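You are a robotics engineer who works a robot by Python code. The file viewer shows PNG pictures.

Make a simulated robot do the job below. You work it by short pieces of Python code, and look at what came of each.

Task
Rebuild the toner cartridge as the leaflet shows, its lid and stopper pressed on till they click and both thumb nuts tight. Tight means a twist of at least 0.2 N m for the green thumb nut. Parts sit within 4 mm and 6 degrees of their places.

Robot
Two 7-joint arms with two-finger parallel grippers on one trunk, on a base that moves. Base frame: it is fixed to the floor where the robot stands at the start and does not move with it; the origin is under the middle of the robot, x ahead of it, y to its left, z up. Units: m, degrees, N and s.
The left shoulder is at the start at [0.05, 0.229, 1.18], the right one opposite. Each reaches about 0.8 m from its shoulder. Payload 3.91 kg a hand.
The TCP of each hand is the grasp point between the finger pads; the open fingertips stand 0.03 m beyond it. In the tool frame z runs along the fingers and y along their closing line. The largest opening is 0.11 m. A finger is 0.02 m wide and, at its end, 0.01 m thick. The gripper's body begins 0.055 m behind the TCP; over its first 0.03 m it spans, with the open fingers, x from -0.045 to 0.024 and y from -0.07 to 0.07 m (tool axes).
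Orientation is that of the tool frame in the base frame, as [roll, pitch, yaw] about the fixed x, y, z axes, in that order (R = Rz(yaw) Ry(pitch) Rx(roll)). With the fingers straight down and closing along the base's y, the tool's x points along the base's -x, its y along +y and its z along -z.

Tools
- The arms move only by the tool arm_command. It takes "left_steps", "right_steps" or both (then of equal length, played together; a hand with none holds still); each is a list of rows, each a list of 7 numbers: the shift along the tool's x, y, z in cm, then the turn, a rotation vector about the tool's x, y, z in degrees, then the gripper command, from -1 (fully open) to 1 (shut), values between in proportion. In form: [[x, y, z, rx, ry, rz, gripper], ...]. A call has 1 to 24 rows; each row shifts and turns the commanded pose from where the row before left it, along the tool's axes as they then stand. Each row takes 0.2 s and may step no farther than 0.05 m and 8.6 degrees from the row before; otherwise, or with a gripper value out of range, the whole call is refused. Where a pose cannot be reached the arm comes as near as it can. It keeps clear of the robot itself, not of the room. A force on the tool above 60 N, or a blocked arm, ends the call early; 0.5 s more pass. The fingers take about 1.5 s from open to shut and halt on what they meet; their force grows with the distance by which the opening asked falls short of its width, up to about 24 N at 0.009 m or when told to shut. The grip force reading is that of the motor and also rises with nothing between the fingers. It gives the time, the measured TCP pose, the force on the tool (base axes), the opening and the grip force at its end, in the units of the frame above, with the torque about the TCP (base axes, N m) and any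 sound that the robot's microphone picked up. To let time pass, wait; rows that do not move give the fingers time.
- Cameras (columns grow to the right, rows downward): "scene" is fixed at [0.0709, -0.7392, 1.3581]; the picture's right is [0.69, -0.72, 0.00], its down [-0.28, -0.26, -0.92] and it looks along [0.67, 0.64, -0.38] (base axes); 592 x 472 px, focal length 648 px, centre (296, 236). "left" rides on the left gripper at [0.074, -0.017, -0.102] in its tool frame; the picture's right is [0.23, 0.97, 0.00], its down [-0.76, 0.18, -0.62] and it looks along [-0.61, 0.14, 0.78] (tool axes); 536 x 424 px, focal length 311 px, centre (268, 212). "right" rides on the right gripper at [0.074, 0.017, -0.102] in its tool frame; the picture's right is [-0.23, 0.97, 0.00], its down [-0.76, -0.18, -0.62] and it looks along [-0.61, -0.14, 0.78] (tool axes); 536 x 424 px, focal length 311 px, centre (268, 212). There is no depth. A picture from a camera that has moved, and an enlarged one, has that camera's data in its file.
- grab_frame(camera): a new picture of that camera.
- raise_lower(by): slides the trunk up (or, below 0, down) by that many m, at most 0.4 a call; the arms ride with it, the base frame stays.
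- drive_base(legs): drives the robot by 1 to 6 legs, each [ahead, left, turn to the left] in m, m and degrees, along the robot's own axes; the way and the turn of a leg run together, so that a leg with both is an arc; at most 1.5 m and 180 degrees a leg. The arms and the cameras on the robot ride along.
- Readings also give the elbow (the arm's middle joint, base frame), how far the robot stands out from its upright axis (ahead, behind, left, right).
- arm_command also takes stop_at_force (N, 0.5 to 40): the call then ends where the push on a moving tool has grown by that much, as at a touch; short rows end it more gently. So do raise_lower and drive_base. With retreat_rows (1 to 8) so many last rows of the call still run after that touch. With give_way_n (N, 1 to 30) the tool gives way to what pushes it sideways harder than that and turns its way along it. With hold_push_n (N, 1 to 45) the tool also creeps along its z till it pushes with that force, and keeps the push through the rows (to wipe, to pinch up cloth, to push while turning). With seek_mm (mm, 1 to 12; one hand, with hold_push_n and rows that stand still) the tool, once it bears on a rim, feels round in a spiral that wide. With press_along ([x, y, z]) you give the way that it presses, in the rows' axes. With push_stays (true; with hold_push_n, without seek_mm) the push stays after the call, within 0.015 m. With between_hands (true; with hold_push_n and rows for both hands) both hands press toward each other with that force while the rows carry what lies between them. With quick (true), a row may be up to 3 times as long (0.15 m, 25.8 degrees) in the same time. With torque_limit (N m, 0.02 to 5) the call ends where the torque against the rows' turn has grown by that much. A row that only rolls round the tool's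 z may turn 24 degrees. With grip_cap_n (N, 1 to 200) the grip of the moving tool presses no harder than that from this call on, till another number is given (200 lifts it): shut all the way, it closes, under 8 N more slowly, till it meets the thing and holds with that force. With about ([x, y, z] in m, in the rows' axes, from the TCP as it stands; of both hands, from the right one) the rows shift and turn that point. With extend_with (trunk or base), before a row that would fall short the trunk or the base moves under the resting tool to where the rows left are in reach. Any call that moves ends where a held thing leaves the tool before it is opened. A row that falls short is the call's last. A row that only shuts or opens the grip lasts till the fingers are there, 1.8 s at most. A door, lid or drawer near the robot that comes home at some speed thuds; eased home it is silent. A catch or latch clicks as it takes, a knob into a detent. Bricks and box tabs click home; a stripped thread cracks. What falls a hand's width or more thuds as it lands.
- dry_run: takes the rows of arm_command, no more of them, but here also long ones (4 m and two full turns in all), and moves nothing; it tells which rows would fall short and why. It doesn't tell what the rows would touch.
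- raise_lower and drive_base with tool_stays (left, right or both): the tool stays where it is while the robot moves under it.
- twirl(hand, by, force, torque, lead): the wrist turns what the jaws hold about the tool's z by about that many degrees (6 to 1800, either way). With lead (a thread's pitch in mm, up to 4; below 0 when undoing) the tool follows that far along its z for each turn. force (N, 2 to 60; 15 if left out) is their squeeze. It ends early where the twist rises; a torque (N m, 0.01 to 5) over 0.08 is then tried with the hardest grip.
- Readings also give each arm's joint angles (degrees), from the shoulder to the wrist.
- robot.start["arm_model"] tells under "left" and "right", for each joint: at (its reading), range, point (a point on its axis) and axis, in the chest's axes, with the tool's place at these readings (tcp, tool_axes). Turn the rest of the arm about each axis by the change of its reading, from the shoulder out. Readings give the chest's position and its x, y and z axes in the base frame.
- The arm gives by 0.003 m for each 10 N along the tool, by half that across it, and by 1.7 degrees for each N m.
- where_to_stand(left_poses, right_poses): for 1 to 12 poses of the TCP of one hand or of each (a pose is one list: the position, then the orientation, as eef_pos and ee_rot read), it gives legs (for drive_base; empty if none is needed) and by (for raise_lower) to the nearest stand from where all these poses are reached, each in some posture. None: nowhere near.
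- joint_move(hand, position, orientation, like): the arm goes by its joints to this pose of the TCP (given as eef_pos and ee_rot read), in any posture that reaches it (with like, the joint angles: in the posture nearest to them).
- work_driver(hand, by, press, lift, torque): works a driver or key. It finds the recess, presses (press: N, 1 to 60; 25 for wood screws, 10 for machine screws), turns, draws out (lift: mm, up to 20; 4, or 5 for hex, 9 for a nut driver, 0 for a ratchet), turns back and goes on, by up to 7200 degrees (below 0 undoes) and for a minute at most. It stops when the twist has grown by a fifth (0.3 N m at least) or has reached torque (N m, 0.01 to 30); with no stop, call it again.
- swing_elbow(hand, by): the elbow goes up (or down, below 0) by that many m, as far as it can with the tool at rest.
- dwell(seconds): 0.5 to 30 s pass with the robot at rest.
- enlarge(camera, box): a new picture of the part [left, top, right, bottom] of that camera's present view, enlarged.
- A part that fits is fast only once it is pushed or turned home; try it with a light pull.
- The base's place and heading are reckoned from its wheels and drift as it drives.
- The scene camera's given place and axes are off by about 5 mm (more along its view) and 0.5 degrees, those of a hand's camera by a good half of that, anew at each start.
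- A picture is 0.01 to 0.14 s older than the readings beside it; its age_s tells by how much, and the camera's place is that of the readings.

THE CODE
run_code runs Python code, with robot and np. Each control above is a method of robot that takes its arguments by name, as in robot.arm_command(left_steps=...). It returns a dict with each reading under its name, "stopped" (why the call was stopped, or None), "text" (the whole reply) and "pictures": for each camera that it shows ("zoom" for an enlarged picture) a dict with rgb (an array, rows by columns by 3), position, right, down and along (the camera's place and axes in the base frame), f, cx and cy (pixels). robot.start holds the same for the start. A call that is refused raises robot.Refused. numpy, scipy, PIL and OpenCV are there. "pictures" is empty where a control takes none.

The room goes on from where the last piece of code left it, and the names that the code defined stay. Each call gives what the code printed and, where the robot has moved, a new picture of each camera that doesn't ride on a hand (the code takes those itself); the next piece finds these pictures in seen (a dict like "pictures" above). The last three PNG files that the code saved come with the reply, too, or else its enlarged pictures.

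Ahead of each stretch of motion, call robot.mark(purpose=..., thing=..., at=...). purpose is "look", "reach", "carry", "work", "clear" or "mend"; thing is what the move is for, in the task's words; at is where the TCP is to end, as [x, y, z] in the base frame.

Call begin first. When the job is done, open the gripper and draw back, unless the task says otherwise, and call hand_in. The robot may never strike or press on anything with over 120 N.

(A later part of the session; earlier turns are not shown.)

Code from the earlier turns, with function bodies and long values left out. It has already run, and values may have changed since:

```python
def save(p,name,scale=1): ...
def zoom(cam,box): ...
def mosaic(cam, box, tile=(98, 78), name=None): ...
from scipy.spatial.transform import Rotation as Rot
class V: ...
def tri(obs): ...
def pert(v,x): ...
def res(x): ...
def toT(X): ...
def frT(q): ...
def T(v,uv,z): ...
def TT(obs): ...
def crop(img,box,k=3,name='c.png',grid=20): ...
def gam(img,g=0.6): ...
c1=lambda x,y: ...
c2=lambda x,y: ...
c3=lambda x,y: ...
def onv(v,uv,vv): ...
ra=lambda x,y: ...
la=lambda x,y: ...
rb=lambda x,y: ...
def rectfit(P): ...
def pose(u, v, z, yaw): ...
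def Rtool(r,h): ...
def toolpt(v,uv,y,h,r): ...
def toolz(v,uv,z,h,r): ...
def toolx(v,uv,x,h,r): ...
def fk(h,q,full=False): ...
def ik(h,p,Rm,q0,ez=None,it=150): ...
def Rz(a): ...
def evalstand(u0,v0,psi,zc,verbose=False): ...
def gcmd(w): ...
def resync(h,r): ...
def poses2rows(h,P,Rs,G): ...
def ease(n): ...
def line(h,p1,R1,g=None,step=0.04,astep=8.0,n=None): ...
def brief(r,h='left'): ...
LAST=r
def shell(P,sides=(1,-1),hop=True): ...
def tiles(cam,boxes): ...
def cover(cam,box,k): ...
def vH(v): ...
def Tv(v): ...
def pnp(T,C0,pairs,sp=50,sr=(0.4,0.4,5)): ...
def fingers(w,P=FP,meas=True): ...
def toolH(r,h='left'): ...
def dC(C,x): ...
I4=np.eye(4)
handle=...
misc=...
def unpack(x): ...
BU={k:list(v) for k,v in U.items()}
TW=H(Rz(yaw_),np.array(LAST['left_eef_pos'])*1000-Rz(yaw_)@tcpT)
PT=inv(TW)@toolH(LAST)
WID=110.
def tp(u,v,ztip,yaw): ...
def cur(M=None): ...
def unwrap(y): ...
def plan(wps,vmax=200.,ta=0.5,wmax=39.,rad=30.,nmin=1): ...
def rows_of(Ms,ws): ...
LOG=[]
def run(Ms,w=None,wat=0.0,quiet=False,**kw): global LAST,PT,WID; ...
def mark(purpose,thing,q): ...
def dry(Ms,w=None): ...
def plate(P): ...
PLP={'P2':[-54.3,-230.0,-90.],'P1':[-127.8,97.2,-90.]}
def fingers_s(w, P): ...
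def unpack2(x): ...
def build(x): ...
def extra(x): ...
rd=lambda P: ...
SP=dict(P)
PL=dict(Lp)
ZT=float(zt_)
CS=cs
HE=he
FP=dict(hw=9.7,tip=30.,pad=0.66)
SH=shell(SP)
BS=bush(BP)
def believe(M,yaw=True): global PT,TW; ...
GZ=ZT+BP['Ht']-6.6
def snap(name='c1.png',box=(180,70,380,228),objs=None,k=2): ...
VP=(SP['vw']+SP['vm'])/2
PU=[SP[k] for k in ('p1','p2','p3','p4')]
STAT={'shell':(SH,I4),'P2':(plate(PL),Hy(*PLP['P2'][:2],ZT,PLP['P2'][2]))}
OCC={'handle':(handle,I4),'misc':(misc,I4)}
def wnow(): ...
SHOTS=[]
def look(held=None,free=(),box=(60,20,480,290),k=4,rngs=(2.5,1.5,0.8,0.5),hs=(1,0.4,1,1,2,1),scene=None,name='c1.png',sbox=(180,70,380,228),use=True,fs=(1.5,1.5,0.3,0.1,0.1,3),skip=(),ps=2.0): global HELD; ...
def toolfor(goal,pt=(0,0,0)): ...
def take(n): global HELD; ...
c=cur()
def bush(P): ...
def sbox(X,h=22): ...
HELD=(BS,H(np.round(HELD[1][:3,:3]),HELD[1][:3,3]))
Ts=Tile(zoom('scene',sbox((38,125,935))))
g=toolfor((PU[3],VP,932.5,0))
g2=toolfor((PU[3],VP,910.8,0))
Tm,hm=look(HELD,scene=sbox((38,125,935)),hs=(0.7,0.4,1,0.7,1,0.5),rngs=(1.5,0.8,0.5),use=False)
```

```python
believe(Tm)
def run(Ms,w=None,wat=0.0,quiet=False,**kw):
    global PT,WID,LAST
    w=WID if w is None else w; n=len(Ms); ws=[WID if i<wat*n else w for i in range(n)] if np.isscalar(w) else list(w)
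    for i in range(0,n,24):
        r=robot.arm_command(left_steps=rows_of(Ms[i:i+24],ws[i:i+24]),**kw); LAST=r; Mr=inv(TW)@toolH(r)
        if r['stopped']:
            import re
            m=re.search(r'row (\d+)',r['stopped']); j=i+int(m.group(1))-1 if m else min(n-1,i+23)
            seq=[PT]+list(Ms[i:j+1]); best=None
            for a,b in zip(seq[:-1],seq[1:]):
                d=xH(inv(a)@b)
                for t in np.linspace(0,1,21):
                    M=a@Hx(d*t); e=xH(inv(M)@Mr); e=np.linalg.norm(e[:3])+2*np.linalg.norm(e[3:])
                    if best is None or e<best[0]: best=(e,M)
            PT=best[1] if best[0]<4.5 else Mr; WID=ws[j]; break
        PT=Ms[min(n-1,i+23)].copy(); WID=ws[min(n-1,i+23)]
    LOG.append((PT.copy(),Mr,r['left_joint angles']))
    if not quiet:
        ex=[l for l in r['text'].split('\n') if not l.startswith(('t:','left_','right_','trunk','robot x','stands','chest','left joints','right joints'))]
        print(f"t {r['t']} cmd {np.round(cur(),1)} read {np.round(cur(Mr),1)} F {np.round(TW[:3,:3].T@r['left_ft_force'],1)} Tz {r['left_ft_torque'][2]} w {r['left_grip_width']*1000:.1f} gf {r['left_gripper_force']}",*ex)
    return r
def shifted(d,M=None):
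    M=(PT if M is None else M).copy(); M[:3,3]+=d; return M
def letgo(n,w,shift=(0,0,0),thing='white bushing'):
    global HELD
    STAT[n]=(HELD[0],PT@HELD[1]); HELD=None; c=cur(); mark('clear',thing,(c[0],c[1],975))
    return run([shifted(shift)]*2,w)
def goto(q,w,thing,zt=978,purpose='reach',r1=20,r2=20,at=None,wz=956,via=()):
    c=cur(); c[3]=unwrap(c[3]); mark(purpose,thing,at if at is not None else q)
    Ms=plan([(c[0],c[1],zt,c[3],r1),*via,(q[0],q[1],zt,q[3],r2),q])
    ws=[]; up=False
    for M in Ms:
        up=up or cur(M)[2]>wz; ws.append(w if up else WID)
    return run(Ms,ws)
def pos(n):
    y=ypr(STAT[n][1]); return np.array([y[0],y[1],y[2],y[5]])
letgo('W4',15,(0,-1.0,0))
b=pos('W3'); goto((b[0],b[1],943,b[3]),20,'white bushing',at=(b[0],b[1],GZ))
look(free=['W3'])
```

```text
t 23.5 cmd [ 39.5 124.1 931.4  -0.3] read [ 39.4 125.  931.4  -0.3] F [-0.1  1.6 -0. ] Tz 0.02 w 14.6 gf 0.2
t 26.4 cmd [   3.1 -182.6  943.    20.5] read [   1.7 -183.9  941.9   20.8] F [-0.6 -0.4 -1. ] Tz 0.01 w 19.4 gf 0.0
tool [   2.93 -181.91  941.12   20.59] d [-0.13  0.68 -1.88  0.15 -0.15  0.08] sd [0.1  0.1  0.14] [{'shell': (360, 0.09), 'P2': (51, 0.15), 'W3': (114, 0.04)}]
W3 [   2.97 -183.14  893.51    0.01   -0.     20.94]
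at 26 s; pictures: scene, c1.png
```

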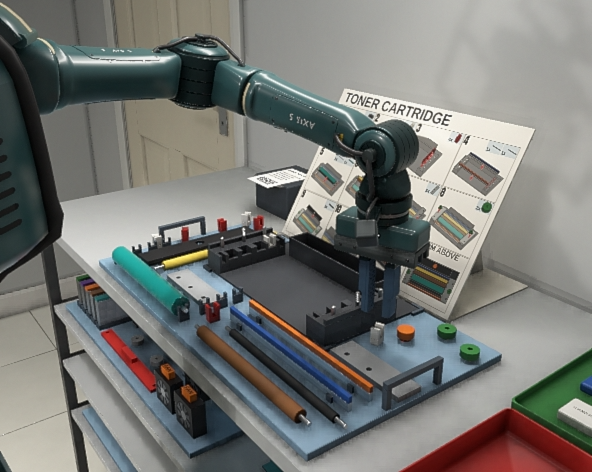

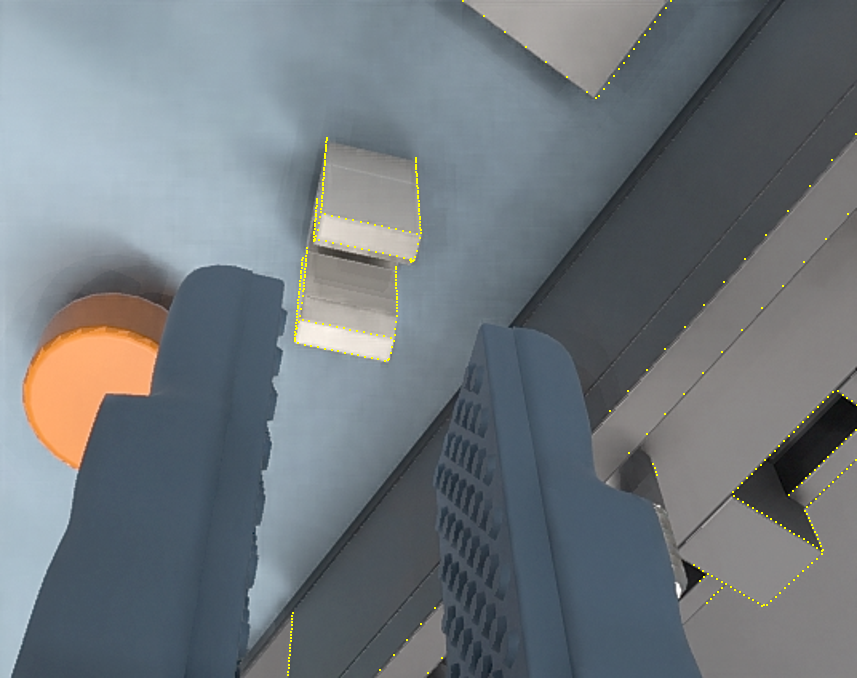

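```python
TRAY={'P2','W1','W2','W3','R1','R2','R3','R4'}
def look(held=None,free=(),box=(60,20,480,290),k=4,rngs=(2.5,1.5,0.8,0.5),hs=(1,0.4,0.5,0.5,0.7,0.7),scene=None,name='c1.png',sbox=(180,70,380,228),use=True,fs=(1.5,1.5,0.3,0.1,0.1,3),skip=(),ps=2.0,ts=(0.5,0.5,0.1)):
    global HELD
    Ts=cover('left',box,k); St=cover('scene',scene,6) if scene else None; fg=fingers(wnow()-0.6,FP,False); P0=PT.copy(); nf=len(free)
    def un(x):
        Tm=H(Rot.from_rotvec(x[3:6],degrees=True).as_matrix()@P0[:3,:3],P0[:3,3]+x[:3]); To=Hy(x[-6],x[-5],0,x[-4]); ob=[]
        for n,(sh,M) in STAT.items():
            if n in TRAY: M=To@M
            if n in free: M=M@Hx(x[12+6*free.index(n):18+6*free.index(n)])
            ob.append((n,sh,M))
        hm=held[1]@Hx(x[6:12]) if held else None
        if held: ob.append(('held',held[0],Tm@hm))
        return Tm,ob,hm,To
    def build(x):
        Tm,ob,hm,To=un(x); oc=[(a,To@b) for a,b in OCC.values()]+[(fg,Tm)]+[(a,b) for n,a,b in ob if n in skip]; ob=[o for o in ob if o[0] not in skip]
        return [(Ts,Tm@HE,ob,oc)]+([(St,dC(CS,np.r_[x[-3:],0,0,0]),ob,oc)] if St else [])
    sig=np.r_[ps,ps,ps,.15,.15,.3,hs,np.tile(fs,nf),ts,1,1,1]
    x,sd,info=fit(build,np.zeros(len(sig)),sig,rngs=rngs,step=1.5)
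    Tm,ob,hm,To=un(x); SHOTS.append((Ts,Tm@HE,[o for o in ob],fg,Tm))
    print('tool',np.round(cur(Tm),2),'d',x[:6].round(2),'sd',sd[:3].round(2),'tray',x[-6:-3].round(2),[{k_:v for k_,v in i.items() if v[0]} for i in info])
    for n,sh,M in ob:
        if n in free: print(n,ypr(M))
        if use and n!='held': STAT[n]=(sh,M)
    if held: print('held',ypr(Tm@hm),'d',x[6:12].round(2),'sd',sd[6:12].round(2))
    if name: draw(Tile(zoom('left',list(sbox))),Tm@HE,[(a,b) for _,a,b in ob],name,k=1.5,occ=list(OCC.values())+[(fg,Tm)])
    if use:
        for n,(a,b) in OCC.items(): OCC[n]=(a,To@b)
        believe(Tm)
        if held: HELD=(held[0],inv(PT)@Tm@hm)
    return Tm,hm
for n in TRAY-{'W3'}: STAT[n]=(STAT[n][0],Hy(0,-0.5,0)@STAT[n][1])
def take(n,centre=True):
    global HELD
    sh,M=STAT.pop(n); TRAY.discard(n); M=inv(PT)@M
    if centre: M=H(np.round(M[:3,:3]),(M[0,3],0,M[2,3]))
    HELD=(sh,M)
def pick_bush(n,xo=0,yaw=None):
    b=pos(n); yaw=b[3] if yaw is None else yaw; p=b[:3]+Rz(yaw)@[xo,0,0]
    r=run(plan([(p[0],p[1],928,yaw,6),(p[0],p[1],GZ,yaw)],vmax=50,ta=0.4),stop_at_force=4)
    if r['stopped']: return False
    r=run([PT],0,grip_cap_n=15); take(n); return 9<r['left_grip_width']*1000<13.5
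def carry_bush(s,i,thing,zt=988,via=()):
    g=toolfor((PU[i],s*VP,934.5,0)); goto(g,WID,thing,zt=zt,purpose='carry',r1=30,r2=22,at=(g[0],g[1],931.4),via=via)
    return look(HELD,scene=sbox((PU[i],s*VP,935)))
if pick_bush('W3'): carry_bush(1,2,'white bushing')
```

```text
t 28.2 cmd [   3.  -183.1  913.5   20.9] read [   1.8 -184.3  912.4   20.8] F [ 0.1  0.1 -0.3] Tz 0.02 w 19.4 gf 0.0
t 28.9 cmd [   3.  -183.1  913.5   20.9] read [   2.3 -183.8  912.4   21.2] F [-0.5 -0.4 -0.4] Tz -0.01 w 11.4 gf 14.1
t 31.9 cmd [ 15.9 125.2 954.5   0. ] read [ 15.2 124.5 954.8  -0.1] F [-0.4  1.4 -0.6] Tz -0.05 w 11.3 gf 13.5
tool [ 16.51 123.94 956.    -0.02] d [ 0.62 -1.3   1.49  0.05 -0.03 -0.02] sd [0.08 0.06 0.14] tray [-0.14  0.52 -0.07] [{'shell': (324, 0.09), 'R2': (32, 0.08), 'W2': (109, 0.09), 'R3': (111, 0.1), 'W4': (12, 0.02), 'held': (68, 0.04)}, {'shell': (663, 0.1), 'R2': (100, 0.11), 'W2': (65, 0.11), 'W4': (77, 0.22), 'held': (58, 0.04)}]
held [ 15.78 123.81 935.37  -0.01  -0.24   0.08] d [-0.76 -0.17 -0.62 -0.06 -0.21  0.1 ] sd [0.16 0.12 0.23 0.36 0.43 0.38]
at 32 s; pictures: scene, c1.png
```

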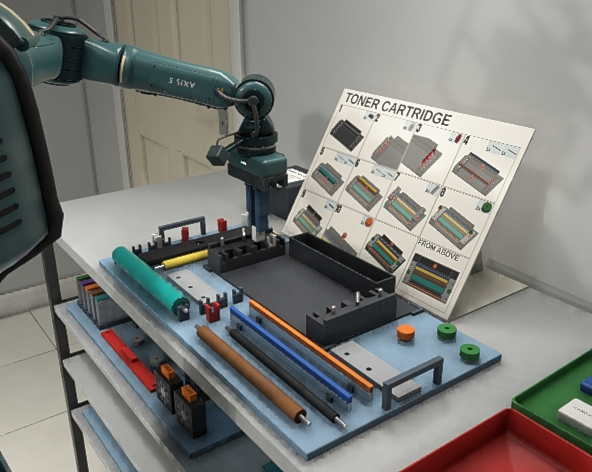

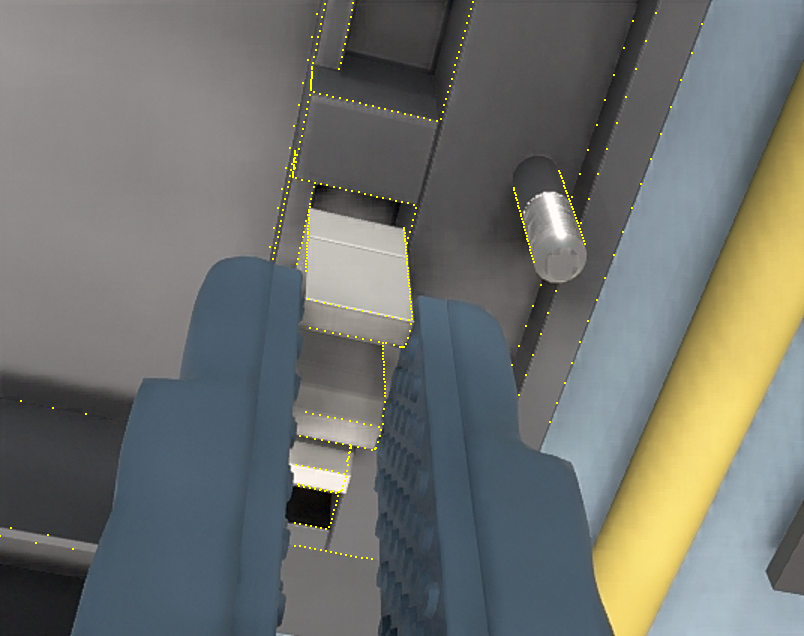

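```python
def insert_bush(s,i):
    g=toolfor((PU[i],s*VP,932.5,0)); g2=toolfor((PU[i],s*VP,910.9,0))
    r=run(plan([(*g,1.5),g2],vmax=20,ta=0.35),stop_at_force=4)
    Tm,hm=look(HELD,scene=sbox((PU[i],s*VP,935)),rngs=(1.5,0.8,0.5),name='c2.png')
    return ypr(PT@HELD[1])[2]<912.6
if insert_bush(1,2):
    letgo('W3',15,(0,-0.3,0))
    b=pos('W2'); goto((b[0],b[1],943,b[3]),19,'white bushing',at=(b[0],b[1],GZ))
    look(free=['W2','R3'])
```

```text
t 33.9 cmd [ 16.6 125.4 931.5  -0.1] read [ 15.4 124.4 931.6  -0.1] F [-0.9  0.7 -0.4] Tz -0.01 w 11.3 gf 14.2
tool [ 16.34 125.23 932.69   0.03] d [-0.28 -0.14  1.16  0.13  0.02  0.13] sd [0.06 0.06 0.13] tray [-0.09  0.2  -0.04] [{'shell': (311, 0.09), 'R2': (7, 0.13), 'W2': (92, 0.09), 'R3': (78, 0.08), 'W4': (23, 0.12), 'held': (48, 0.07)}, {'shell': (634, 0.1), 'R2': (100, 0.09), 'W2': (34, 0.04), 'W4': (55, 0.17), 'held': (33, 0.05)}]
held [ 15.6  125.19 911.8    0.09  -0.01   0.09] d [ 0.   -0.02 -0.25 -0.03  0.21 -0.04] sd [0.21 0.17 0.24 0.42 0.51 0.47]
t 34.6 cmd [ 16.3 124.9 932.7   0. ] read [ 16.1 124.2 933.1   0. ] F [0.2 0.5 1.4] Tz 0.0 w 14.3 gf 0.0
t 36.7 cmd [ 88.5 282.  943.   29. ] read [ 85.6 281.3 944.4  29.3] F [-0.4  0.5 -0.4] Tz -0.01 w 19.5 gf 0.0
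tool [ 87.38 281.79 943.21  28.95] d [-1.12 -0.16  0.21  0.04  0.02 -0.01] sd [0.67 0.58 0.53] tray [ 0.11  0.06 -0.01] [{'R2': (64, 0.04), 'W2': (114, 0.02), 'R3': (115, 0.03)}]
W2 [ 88.66 281.92 893.47  -0.    -0.    28.12]
R3 [ 96.21 250.52 893.45  -0.02   0.    19.34]
at 37 s; pictures: scene, c2.png, c1.png
```

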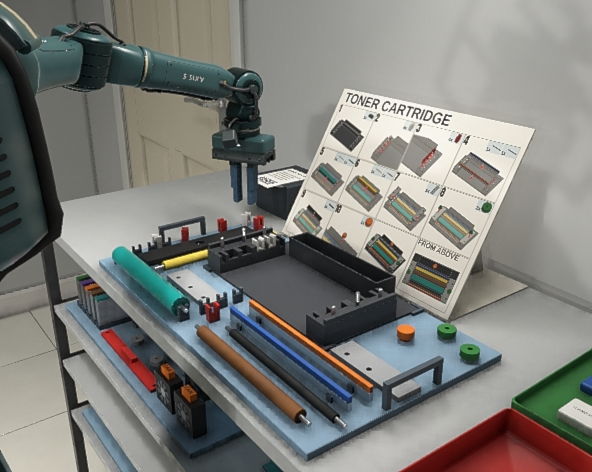

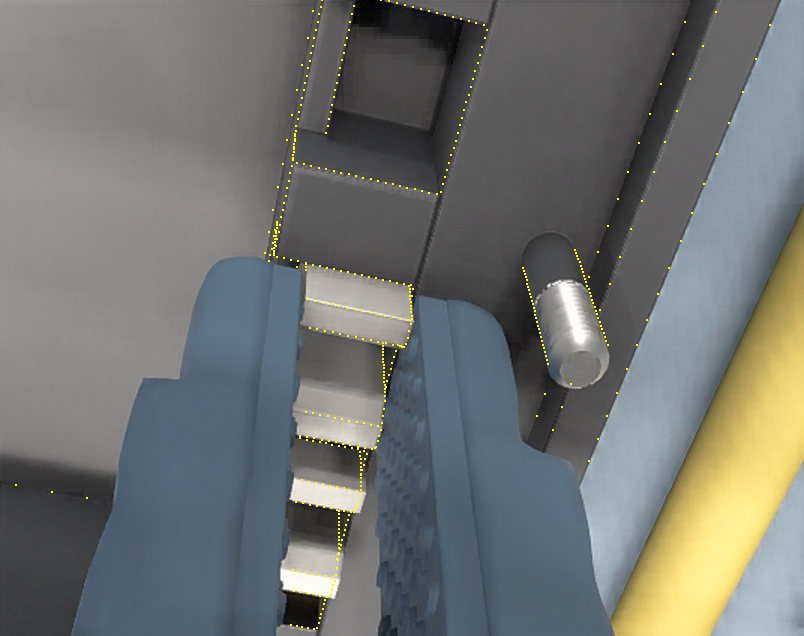

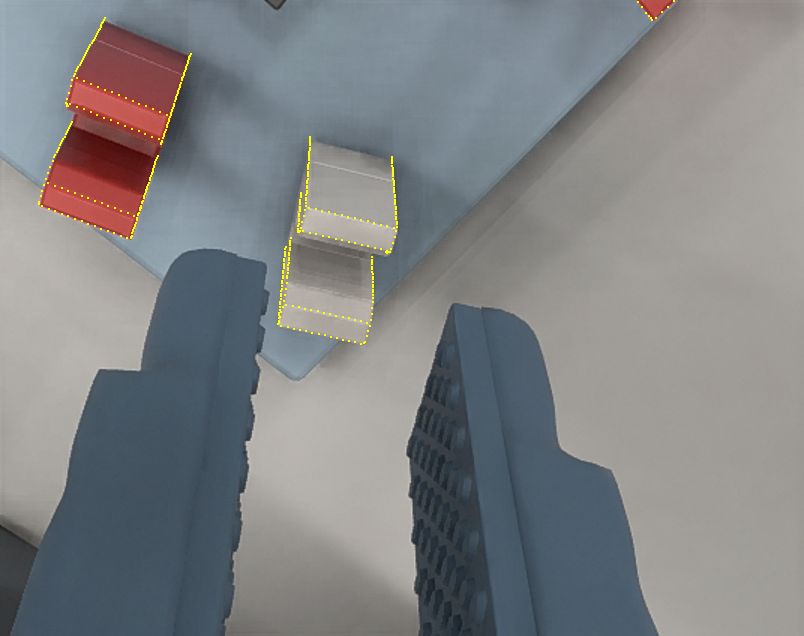

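```python
if pick_bush('W2'):
    carry_bush(1,0,'white bushing')
    ok=insert_bush(1,0); print(ok)
```

```text
t 38.5 cmd [ 88.7 281.9 913.5  28.1] read [ 87.3 281.2 914.5  28.3] F [-0.2  0.2  0.2] Tz 0.03 w 19.5 gf 0.0
t 39.5 cmd [ 88.7 281.9 913.5  28.1] read [ 87.3 281.1 914.5  28.3] F [ 0.4 -0.1  0.8] Tz 0.0 w 11.6 gf 14.9
t 41.9 cmd [-38.4 125.2 954.5   0. ] read [-39.2 123.  956.    0.3] F [-0.1  0.7  0.4] Tz -0.01 w 11.5 gf 15.0
tool [-37.1  124.81 953.63   0.15] d [ 1.32 -0.44 -0.91  0.42  0.12  0.15] sd [0.08 0.07 0.17] tray [-0.13 -0.31 -0.01] [{'shell': (272, 0.1), 'R2': (111, 0.06), 'R3': (1, 0.36), 'W4': (3, 0.46), 'W3': (23, 0.06), 'held': (72, 0.15)}, {'shell': (534, 0.14), 'R1': (83, 0.18), 'R2': (26, 0.05), 'R3': (102, 0.17), 'W4': (81, 0.22), 'W3': (88, 0.21), 'held': (51, 0.07)}]
held [-37.49 125.42 933.8    0.85   0.72   0.32] d [-0.28  0.25  0.21  0.42  0.6   0.16] sd [0.17 0.17 0.23 0.41 0.42 0.46]
t 43.8 cmd [-38.  124.6 930.7  -0.2] read [-39.4 123.5 931.    0.1] F [-0.6 -2.4  2.5] Tz 0.01 w 11.5 gf 14.2
tool [-38.   124.91 931.47  -0.34] d [ 0.05  0.28  0.74  0.12 -0.16 -0.17] sd [0.09 0.06 0.18] tray [-0.04  0.09 -0.01] [{'shell': (223, 0.08), 'R2': (104, 0.06), 'W3': (17, 0.07), 'held': (49, 0.08)}, {'shell': (472, 0.13), 'R1': (84, 0.17), 'R3': (102, 0.16), 'W4': (82, 0.19), 'W3': (86, 0.19), 'held': (26, 0.05)}]
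held [-38.25 125.43 911.72   1.21   0.62  -0.08] d [-0.01 -0.21  0.09  0.24  0.06  0.09] sd [0.23 0.18 0.24 0.42 0.5  0.5 ]
True
at 44 s; pictures: scene, c1.png, c2.png
```

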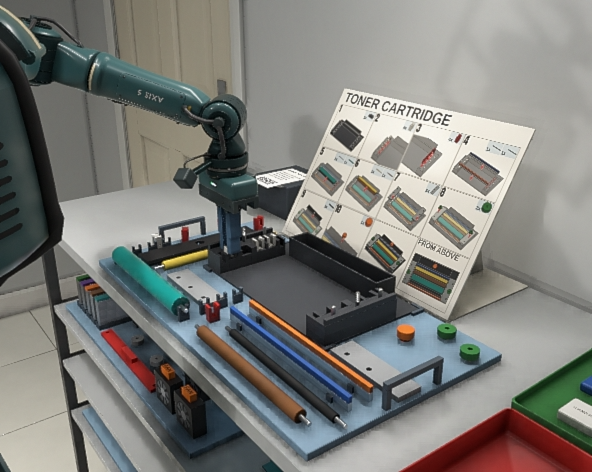

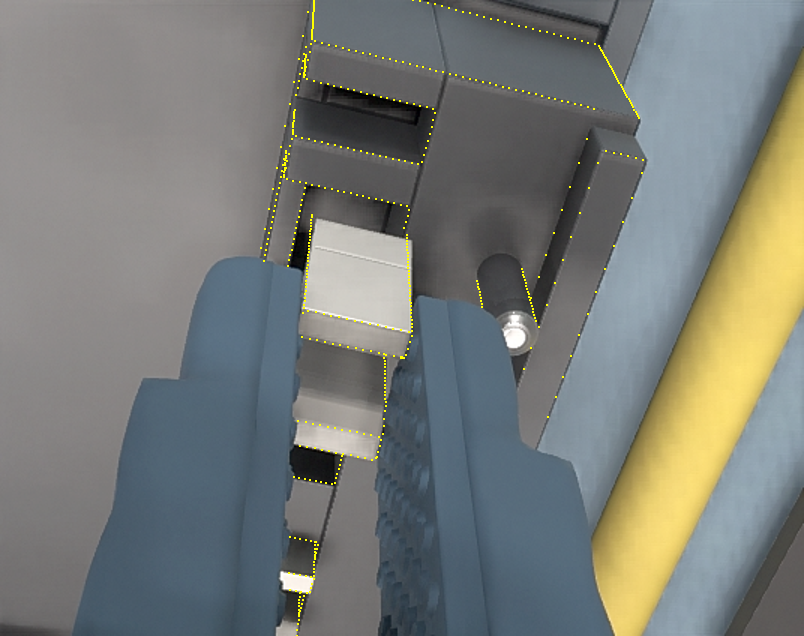

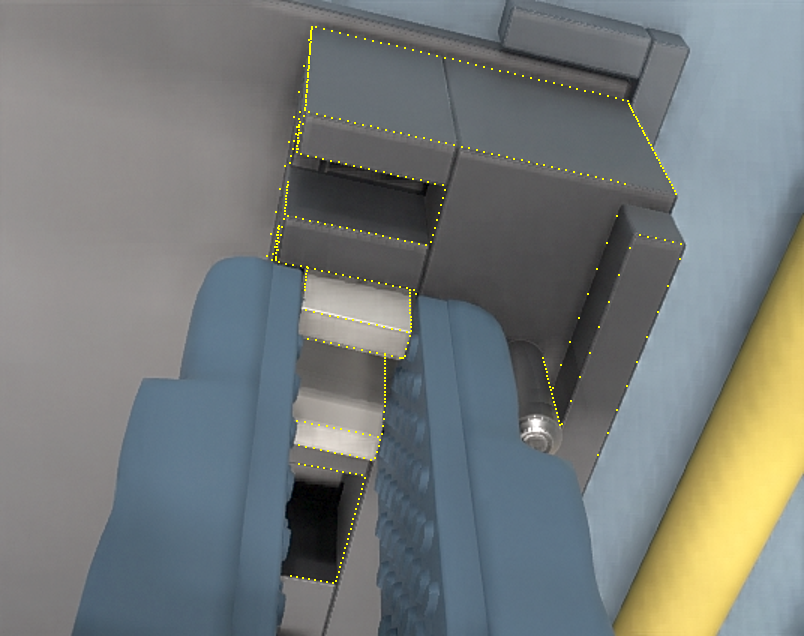

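```python
letgo('W2',15,(0,-0.8,0))
b=pos('W1'); goto((b[0],277.8,938,88),18,'white bushing',at=(b[0],277.8,GZ),zt=972)
To=OCC['handle'][1]
HP=dict(u0=-86.7,u1=3.5,v0=288.,v1=296.,z=930.)
def handleS(P): return shape(boxedges((P['u0'],P['v0'],922),(P['u1'],P['v1'],P['z']),'t')+[((u,v,ZT),(u,v,P['z'])) for u in (P['u0'],) for v in (P['v0'],P['v1'])]+[((P['u0']+8,P['v0'],ZT),(P['u0']+8,P['v0'],922))],[((P['u0'],P['v0'],922),(P['u1'],P['v1'],P['z'])),((P['u0'],P['v0'],893),(P['u0']+8,P['v1'],P['z'])),((P['u1']-8,P['v0'],893),(P['u1'],P['v1'],P['z']))])
post=shape(boxedges((0,0,0),(4.2,5.6,24.5),'t')+boxedges((11.1,0,0),(15.3,5.6,24.5),'t')+boxedges((0,0,0),(15.3,5.6,24.5),'v'),[((0,0,0),(15.3,5.6,16)),((0,0,0),(4.2,5.6,24.5)),((11.1,0,0),(15.3,5.6,24.5))])
LP_=dict(L=217.,W=38.5,T=14.0,hr=8.)
def lidS(P): return shape(boxedges((-P['L']/2,-P['W']/2,0),(P['L']/2,P['W']/2,P['T']),'t'),[((-P['L']/2,-P['W']/2,0),(P['L']/2,P['W']/2,P['T']))],circs=[((0,0,P['T']),P['hr'],2)])
OCC.pop('handle'); OCC.pop('misc')
STAT['hL']=(handleS(HP),To.copy()); STAT['po1']=(post,To@Hy(-94.5,261.4,ZT)); STAT['po2']=(post,To@Hy(-122.5,261.4,ZT)); STAT['lid']=(lidS(LP_),To@Hy(-37.2,235,ZT,0.6))
TRAY|={'hL','po1','po2','lid'}
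Tm,_=look(free=['W1','R1','hL','po1','po2','lid'],fs=(1.,1.,0.5,0.1,0.1,1),use=False,box=(60,0,500,280),sbox=(150,30,420,244),scene=sbox((-80,275,915)))
```

```text
t 44.5 cmd [-38.  124.1 931.5  -0.3] read [-38.5 124.6 930.8  -0.1] F [-0.4 -1.6  0.4] Tz -0.02 w 14.5 gf 0.0
t 48.1 cmd [-97.2 277.8 938.   88. ] read [-99.1 275.8 938.2  88.2] F [-0.2  0.1 -0.6] Tz -0.03 w 18.3 gf 0.1
tool [-97.63 278.47 936.94  87.81] d [-0.47  0.67 -1.06  0.04 -0.09 -0.19] sd [0.23 0.45 0.29] tray [ 0.08 -0.23  0.02] [{'W1': (110, 0.04), 'R1': (82, 0.04), 'hL': (59, 0.12), 'po1': (54, 0.12), 'po2': (67, 0.1), 'lid': (65, 0.04)}, {'shell': (65, 0.09), 'W1': (71, 0.15), 'R1': (104, 0.1), 'hL': (115, 0.05), 'po1': (49, 0.13), 'po2': (48, 0.12), 'lid': (94, 0.08)}]
W1 [-97.31 281.39 893.5    0.01  -0.01  87.57]
R1 [-42.   281.78 893.49   0.02  -0.    57.65]
hL [-0.37  0.23 -0.11  0.03  0.01  0.04]
po1 [-94.6  261.51 893.53   0.     0.    -0.27]
po2 [-121.23  261.6   893.48    0.01    0.      0.14]
lid [-36.89 236.01 893.2    0.     0.07   0.62]
at 48 s; pictures: scene, c1.png
```

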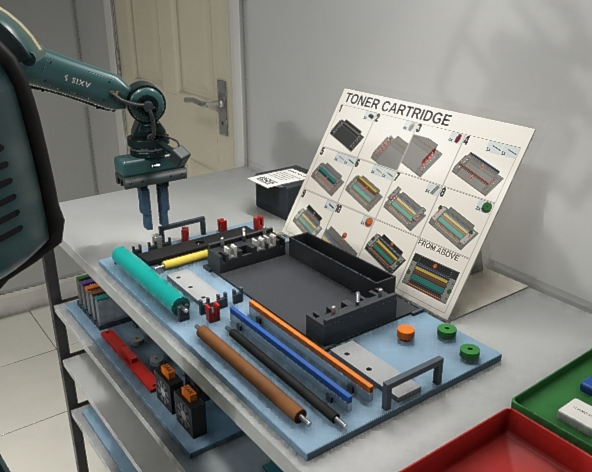

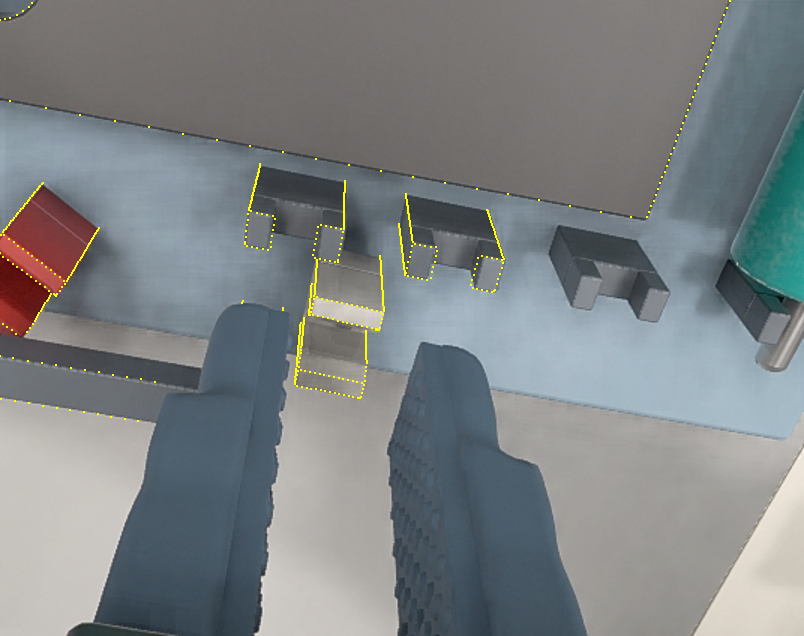

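```python
Tm,_=look(free=['W1','R1','hL','po1','po2','lid'],fs=(1.,1.,0.5,0.1,0.1,1),box=(60,0,500,280),name=None,scene=sbox((-80,275,915)))
b=pos('W1'); vc=277.8; uc=b[0]+(vc-b[1])/np.tan(np.radians(b[3]))
r=run(plan([(uc,vc,933,b[3],2),(uc,vc,921.5,b[3])],vmax=20,ta=0.35),stop_at_force=3)
Tm,_=look(box=(60,0,500,280),rngs=(1.5,0.8,0.5),scene=sbox((-80,275,915)))
Ts=Tile(zoom('scene',sbox((-90,275,925)))); draw(Ts,CS,[STAT['hL'],STAT['W1'],STAT['po1'],STAT['po2'],(fingers_s(18,FP),PT)],'c2.png',k=2)
```

```text
tool [-97.63 278.47 936.94  87.81] d [-0.47  0.67 -1.06  0.04 -0.09 -0.19] sd [0.23 0.45 0.29] tray [ 0.08 -0.23  0.02] [{'W1': (110, 0.04), 'R1': (82, 0.04), 'hL': (59, 0.13), 'po1': (54, 0.12), 'po2': (66, 0.1), 'lid': (65, 0.04)}, {'shell': (63, 0.09), 'W1': (71, 0.14), 'R1': (104, 0.1), 'hL': (115, 0.05), 'po1': (49, 0.12), 'po2': (48, 0.12), 'lid': (94, 0.09)}]
W1 [-97.3  281.4  893.5    0.01  -0.01  87.56]
R1 [-41.99 281.79 893.49   0.02  -0.    57.64]
hL [-0.37  0.24 -0.11  0.03  0.01  0.05]
po1 [-94.59 261.51 893.53   0.     0.    -0.28]
po2 [-121.23  261.61  893.49    0.01    0.      0.1 ]
lid [-36.89 236.02 893.2    0.     0.08   0.62]
t 49.6 cmd [-97.5 277.8 921.5  87.6] read [-98.3 275.9 922.2  88. ] F [ 1.1 -0.2 -0.1] Tz -0.01 w 18.3 gf 0.1
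tool [-96.17 276.8  922.59  87.74] d [ 1.28 -1.    1.09  0.04 -0.13  0.18] sd [0.15 0.27 0.13] tray [-0.04 -0.04 -0.01] [{'W1': (107, 0.04), 'R1': (83, 0.04), 'hL': (51, 0.13), 'po1': (53, 0.17), 'po2': (64, 0.13), 'lid': (68, 0.04)}, {'shell': (65, 0.08), 'W1': (49, 0.11), 'R1': (104, 0.1), 'hL': (100, 0.04), 'po1': (47, 0.11), 'po2': (45, 0.12), 'lid': (93, 0.08)}]
at 50 s; pictures: scene, c1.png, c2.png
```

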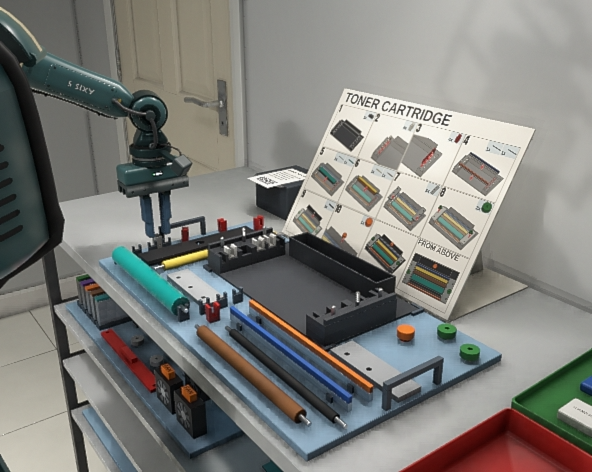

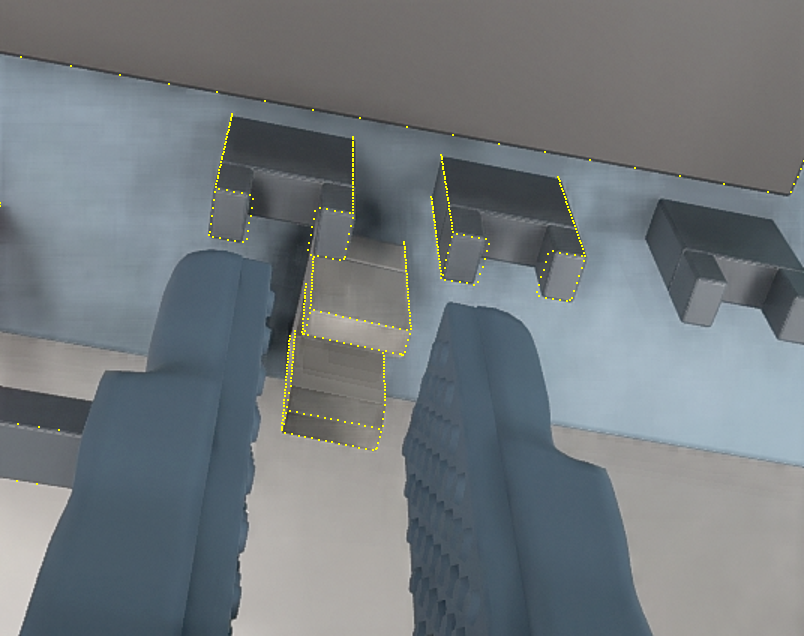

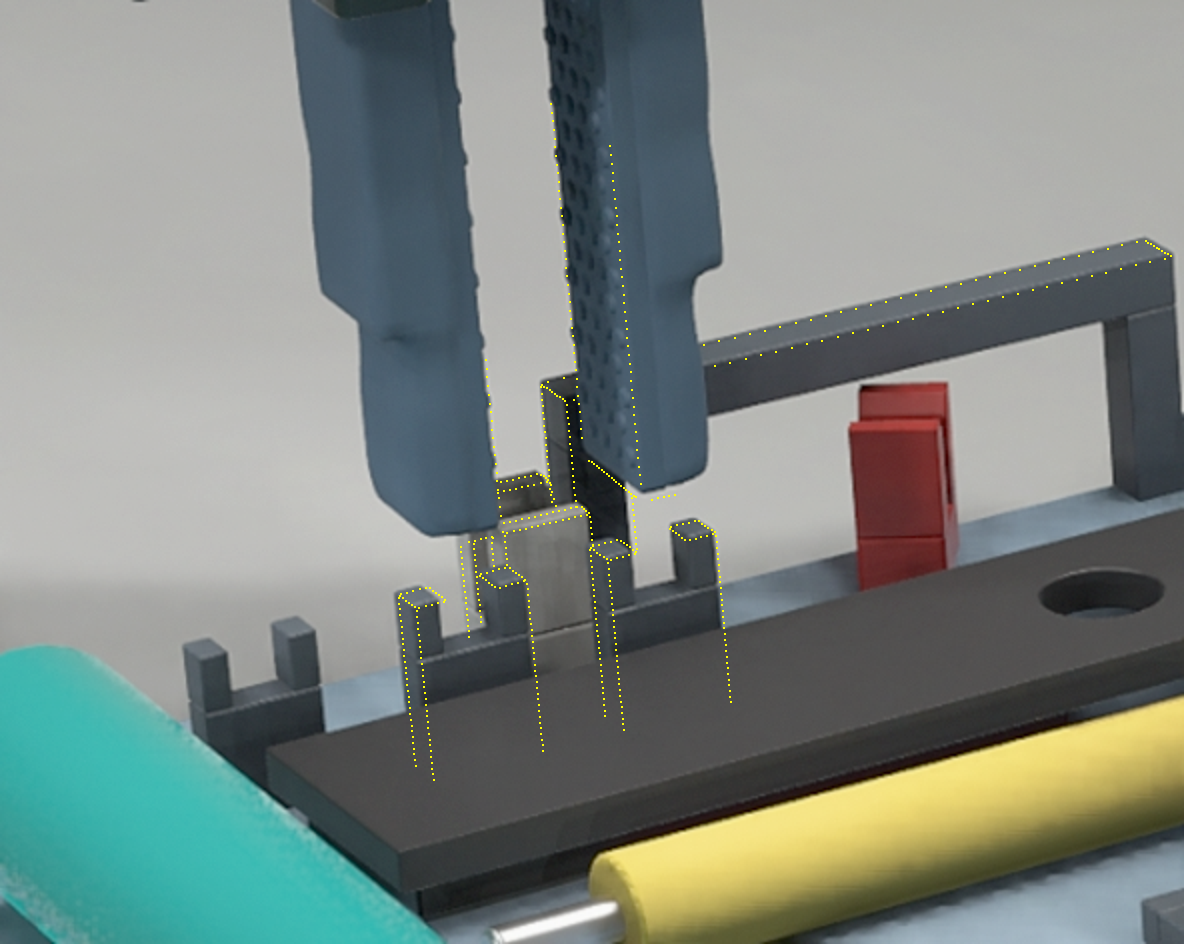

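```python
b=pos('W1'); vc=278.0; uc=b[0]+(vc-b[1])/np.tan(np.radians(b[3]))
r=run(plan([(uc,vc,920.5,b[3],1),(uc,vc,GZ-0.4,b[3])],vmax=14,ta=0.3),stop_at_force=3)
Tm,_=look(box=(60,0,500,280),rngs=(1.5,0.8,0.5),scene=sbox((-80,275,915)))
if not r['stopped'] and cur()[2]<914.8:
    r=run([PT],0,grip_cap_n=15); take('W1')
    look(HELD,box=(60,0,500,280),rngs=(1.5,0.8,0.5),scene=sbox((-80,275,915)),hs=(1,0.6,0.5,1.5,0.7,1.5),name='c2.png')
```

```text
t 51.3 cmd [-97.5 278.  913.1  87.6] read [-99.1 276.7 913.1  87.7] F [ 0.7  1.  -0.4] Tz -0.01 w 18.3 gf 0.0
tool [-98.12 277.99 912.76  87.32] d [-0.67 -0.01 -0.36  0.04 -0.09 -0.24] sd [0.14 0.26 0.13] tray [ 0.04 -0.04  0.01] [{'W1': (107, 0.03), 'R1': (80, 0.04), 'hL': (47, 0.14), 'po1': (54, 0.16), 'po2': (65, 0.16), 'lid': (66, 0.04)}, {'shell': (62, 0.08), 'W1': (45, 0.18), 'R1': (104, 0.1), 'hL': (80, 0.04), 'po1': (48, 0.14), 'po2': (48, 0.14), 'lid': (93, 0.1)}]
t 52.1 cmd [-98.1 278.  912.8  87.3] read [-99.9 276.7 912.7  87.5] F [ 0.4  0.1 -0.7] Tz -0.02 w 11.5 gf 14.2
tool [-98.24 278.13 912.66  87.29] d [-0.12  0.14 -0.1   0.06 -0.07 -0.03] sd [0.14 0.27 0.13] tray [0.02 0.   0.01] [{'R1': (80, 0.05), 'hL': (57, 0.14), 'po1': (53, 0.16), 'po2': (65, 0.13), 'lid': (66, 0.08), 'held': (53, 0.08)}, {'shell': (63, 0.08), 'R1': (104, 0.09), 'hL': (67, 0.04), 'po1': (42, 0.14), 'po2': (47, 0.15), 'lid': (94, 0.09), 'held': (38, 0.16)}]
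held [-97.56 281.85 893.41  -0.93  -0.38  87.51] d [ 0.35 -0.45 -0.   -0.87 -0.32  0.22] sd [0.24 0.18 0.21 0.54 0.52 0.63]
at 52 s; pictures: scene, c1.png, c2.png
```

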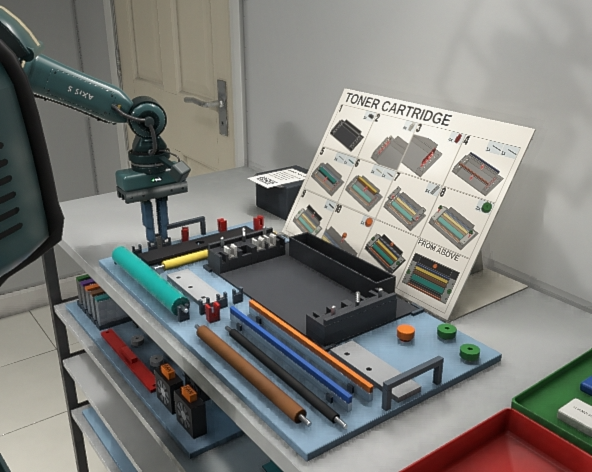

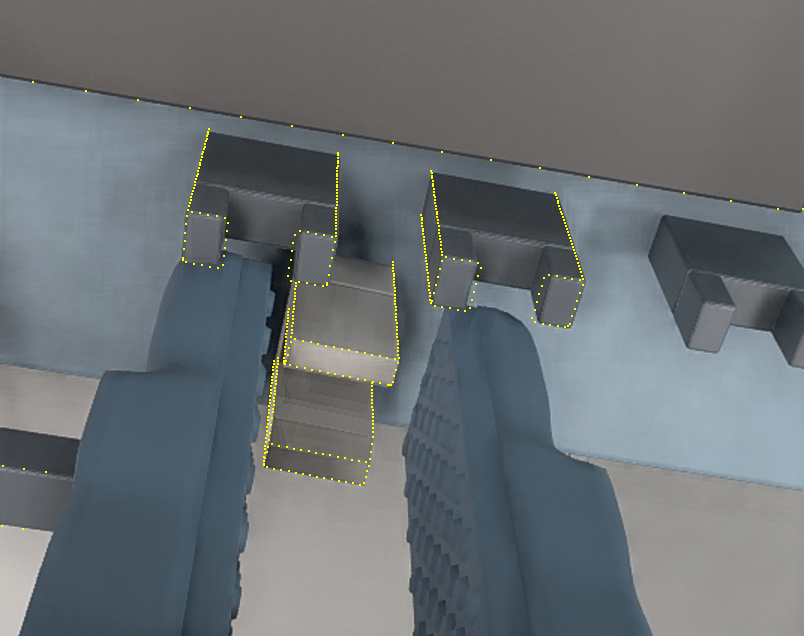

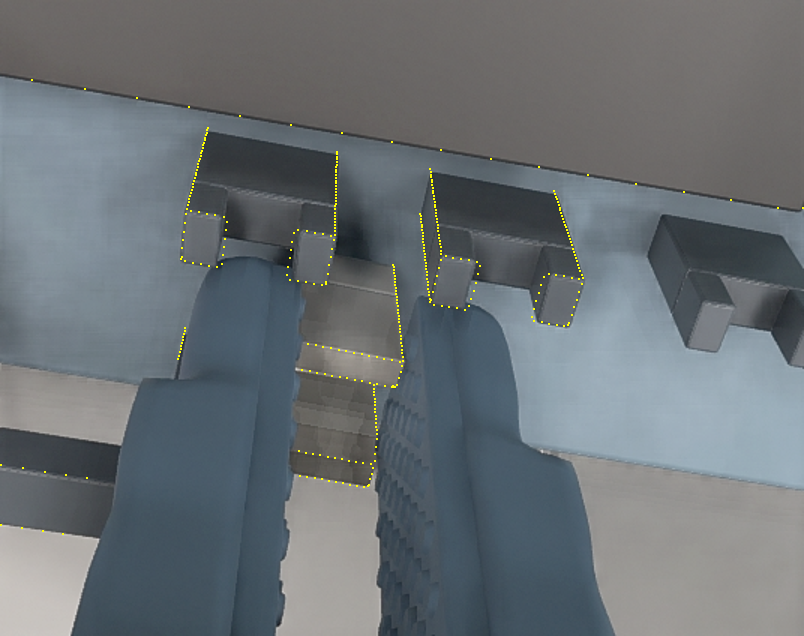

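```python
c=cur(); g=toolfor((PU[1],VP,934.5,0)); mark('carry','white bushing',(g[0],g[1],931))
Ms=plan([(c[0],c[1],920,c[3],1),(c[0]-1.5,c[1]-1.5,927,c[3])],vmax=30,ta=0.2)
PT_=PT; PT=Ms[-1]; Ms2=plan([(c[0]-2,c[1]-2,988,c[3],30),(g[0],g[1],988,g[3],22),g],ta=0.4); PT=PT_
r=run(Ms+Ms2)
HS=(1,0.6,0.5,1.5,0.8,0.8)
look(HELD,scene=sbox((PU[1],VP,935)),hs=HS)
m=ypr(PT@HELD[1])
if abs(m[3])<2.5 and abs(m[4])<2.5: ok=insert_bush(1,1); print(ok)
```

```text
t 56.3 cmd [-16.5 125.8 953.8  -0.2] read [-16.8 123.7 954.    0.2] F [ 0.1 -0.5  0. ] Tz 0.02 w 11.4 gf 15.0
tool [-15.62 126.38 953.86   0.41] d [0.86 0.61 0.11 0.3  0.2  0.63] sd [0.06 0.06 0.12] tray [ 0.08 -0.09  0.05] [{'shell': (330, 0.1), 'R2': (110, 0.07), 'R3': (32, 0.15), 'W4': (3, 0.05), 'W3': (13, 0.09), 'W2': (98, 0.13), 'lid': (57, 0.08), 'held': (58, 0.04)}, {'shell': (599, 0.11), 'R2': (100, 0.15), 'R3': (102, 0.17), 'W4': (82, 0.18), 'W3': (88, 0.22), 'W2': (93, 0.12), 'hL': (21, 0.16), 'lid': (46, 0.16), 'held': (42, 0.06)}]
held [-12.45 126.04 934.85  -0.89   0.26   0.88] d [-0.42 -0.11  0.26 -0.26  0.44  0.25] sd [0.16 0.17 0.24 0.53 0.46 0.45]
t 58.1 cmd [-15.9 125.6 929.9  -0.5] read [-18.3 125.1 931.8  -0.1] F [0.4 0.6 2.3] Tz 0.0 w 11.4 gf 14.2
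tool [-15.68 125.71 931.02  -0.61] d [ 0.22  0.08  1.12  0.3   0.16 -0.14] sd [0.05 0.05 0.12] tray [0.2  0.34 0.03] [{'shell': (288, 0.11), 'R2': (71, 0.05), 'R3': (1, 0.2), 'W4': (10, 0.28), 'W3': (30, 0.05), 'W2': (97, 0.13), 'lid': (45, 0.06), 'held': (44, 0.07)}, {'shell': (550, 0.1), 'R2': (100, 0.1), 'R3': (88, 0.17), 'W4': (81, 0.18), 'W3': (88, 0.2), 'W2': (92, 0.1), 'hL': (21, 0.08), 'lid': (41, 0.22), 'held': (19, 0.06)}]
held [-12.45 125.47 911.87  -0.58   0.39  -0.09] d [ 0.2  -0.1  -0.13  0.02 -0.02  0.05] sd [0.22 0.19 0.28 0.42 0.5  0.52]
True
at 58 s; pictures: scene, c1.png, c2.png
```

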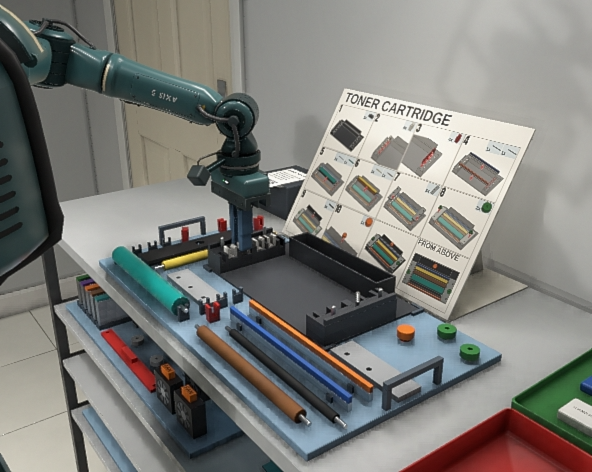

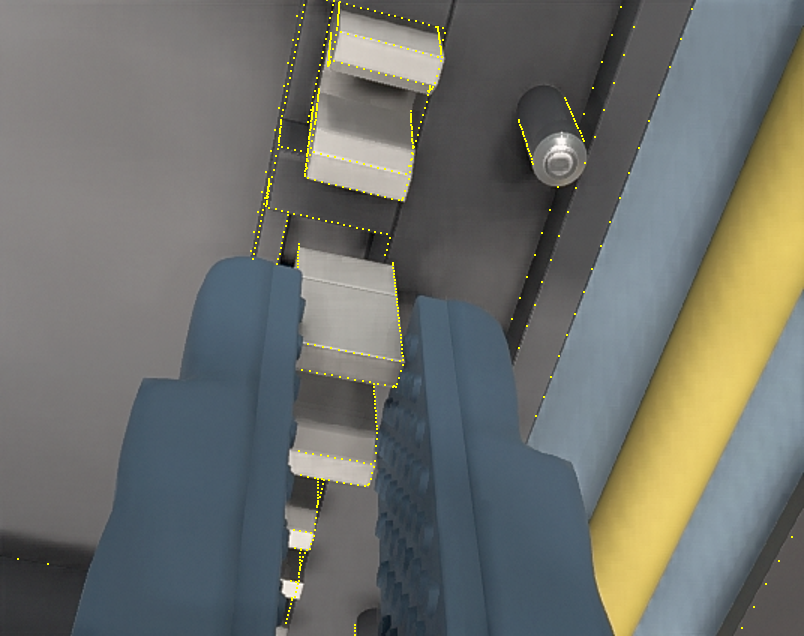

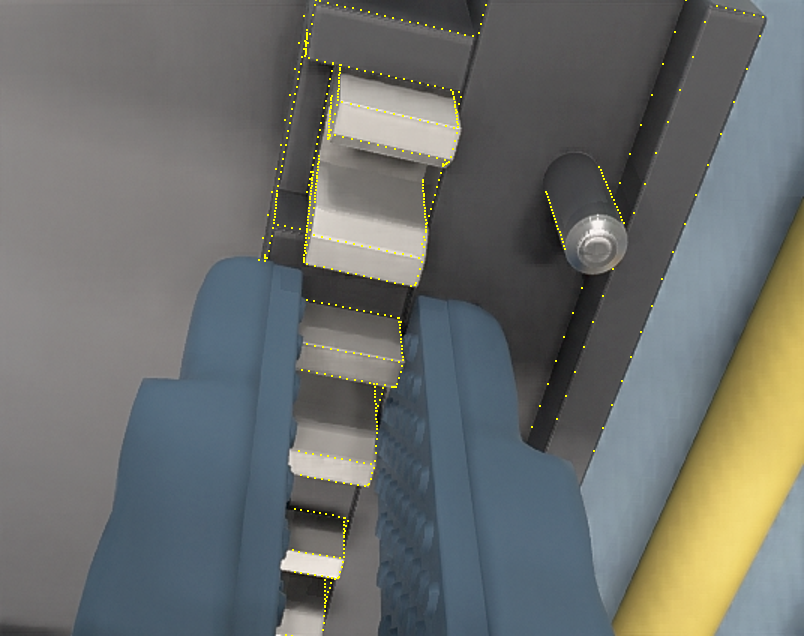

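```python
letgo('W1',15,(0,-0.3,0))
b=pos('R1'); XO=-14.3; p=b[:3]+Rz(b[3])@[XO,0,0]
goto((p[0],p[1],936,b[3]),15.6,'red bushing',at=(p[0],p[1],GZ),zt=972)
Tm,_=look(free=['R1'],box=(60,0,500,280),scene=sbox((-45,275,915)),fs=(1,1,0.3,0.1,0.1,1.5))
```

```text
t 58.7 cmd [-15.7 125.4 931.   -0.6] read [-16.  125.1 932.9  -0.3] F [-0.3 -0.4  2.2] Tz 0.02 w 14.9 gf 0.3
t 61.5 cmd [-49.7 269.8 936.   57.7] read [-50.3 269.2 938.3  58. ] F [ 0.1  0.4 -0.3] Tz -0.03 w 15.5 gf 0.0
tool [-49.75 269.86 935.51  57.4 ] d [-0.01  0.05 -0.49  0.06 -0.19 -0.33] sd [0.13 0.21 0.13] tray [0.21 0.13 0.02] [{'R1': (78, 0.03), 'R2': (118, 0.11), 'hL': (76, 0.14), 'po1': (67, 0.1), 'po2': (67, 0.13), 'lid': (65, 0.04)}, {'shell': (208, 0.11), 'R1': (104, 0.11), 'R2': (102, 0.12), 'W2': (61, 0.17), 'hL': (120, 0.08), 'po1': (49, 0.14), 'po2': (49, 0.15), 'lid': (99, 0.07)}]
R1 [-42.   282.02 893.54   0.04   0.01  57.87]
at 62 s; pictures: scene, c1.png
```

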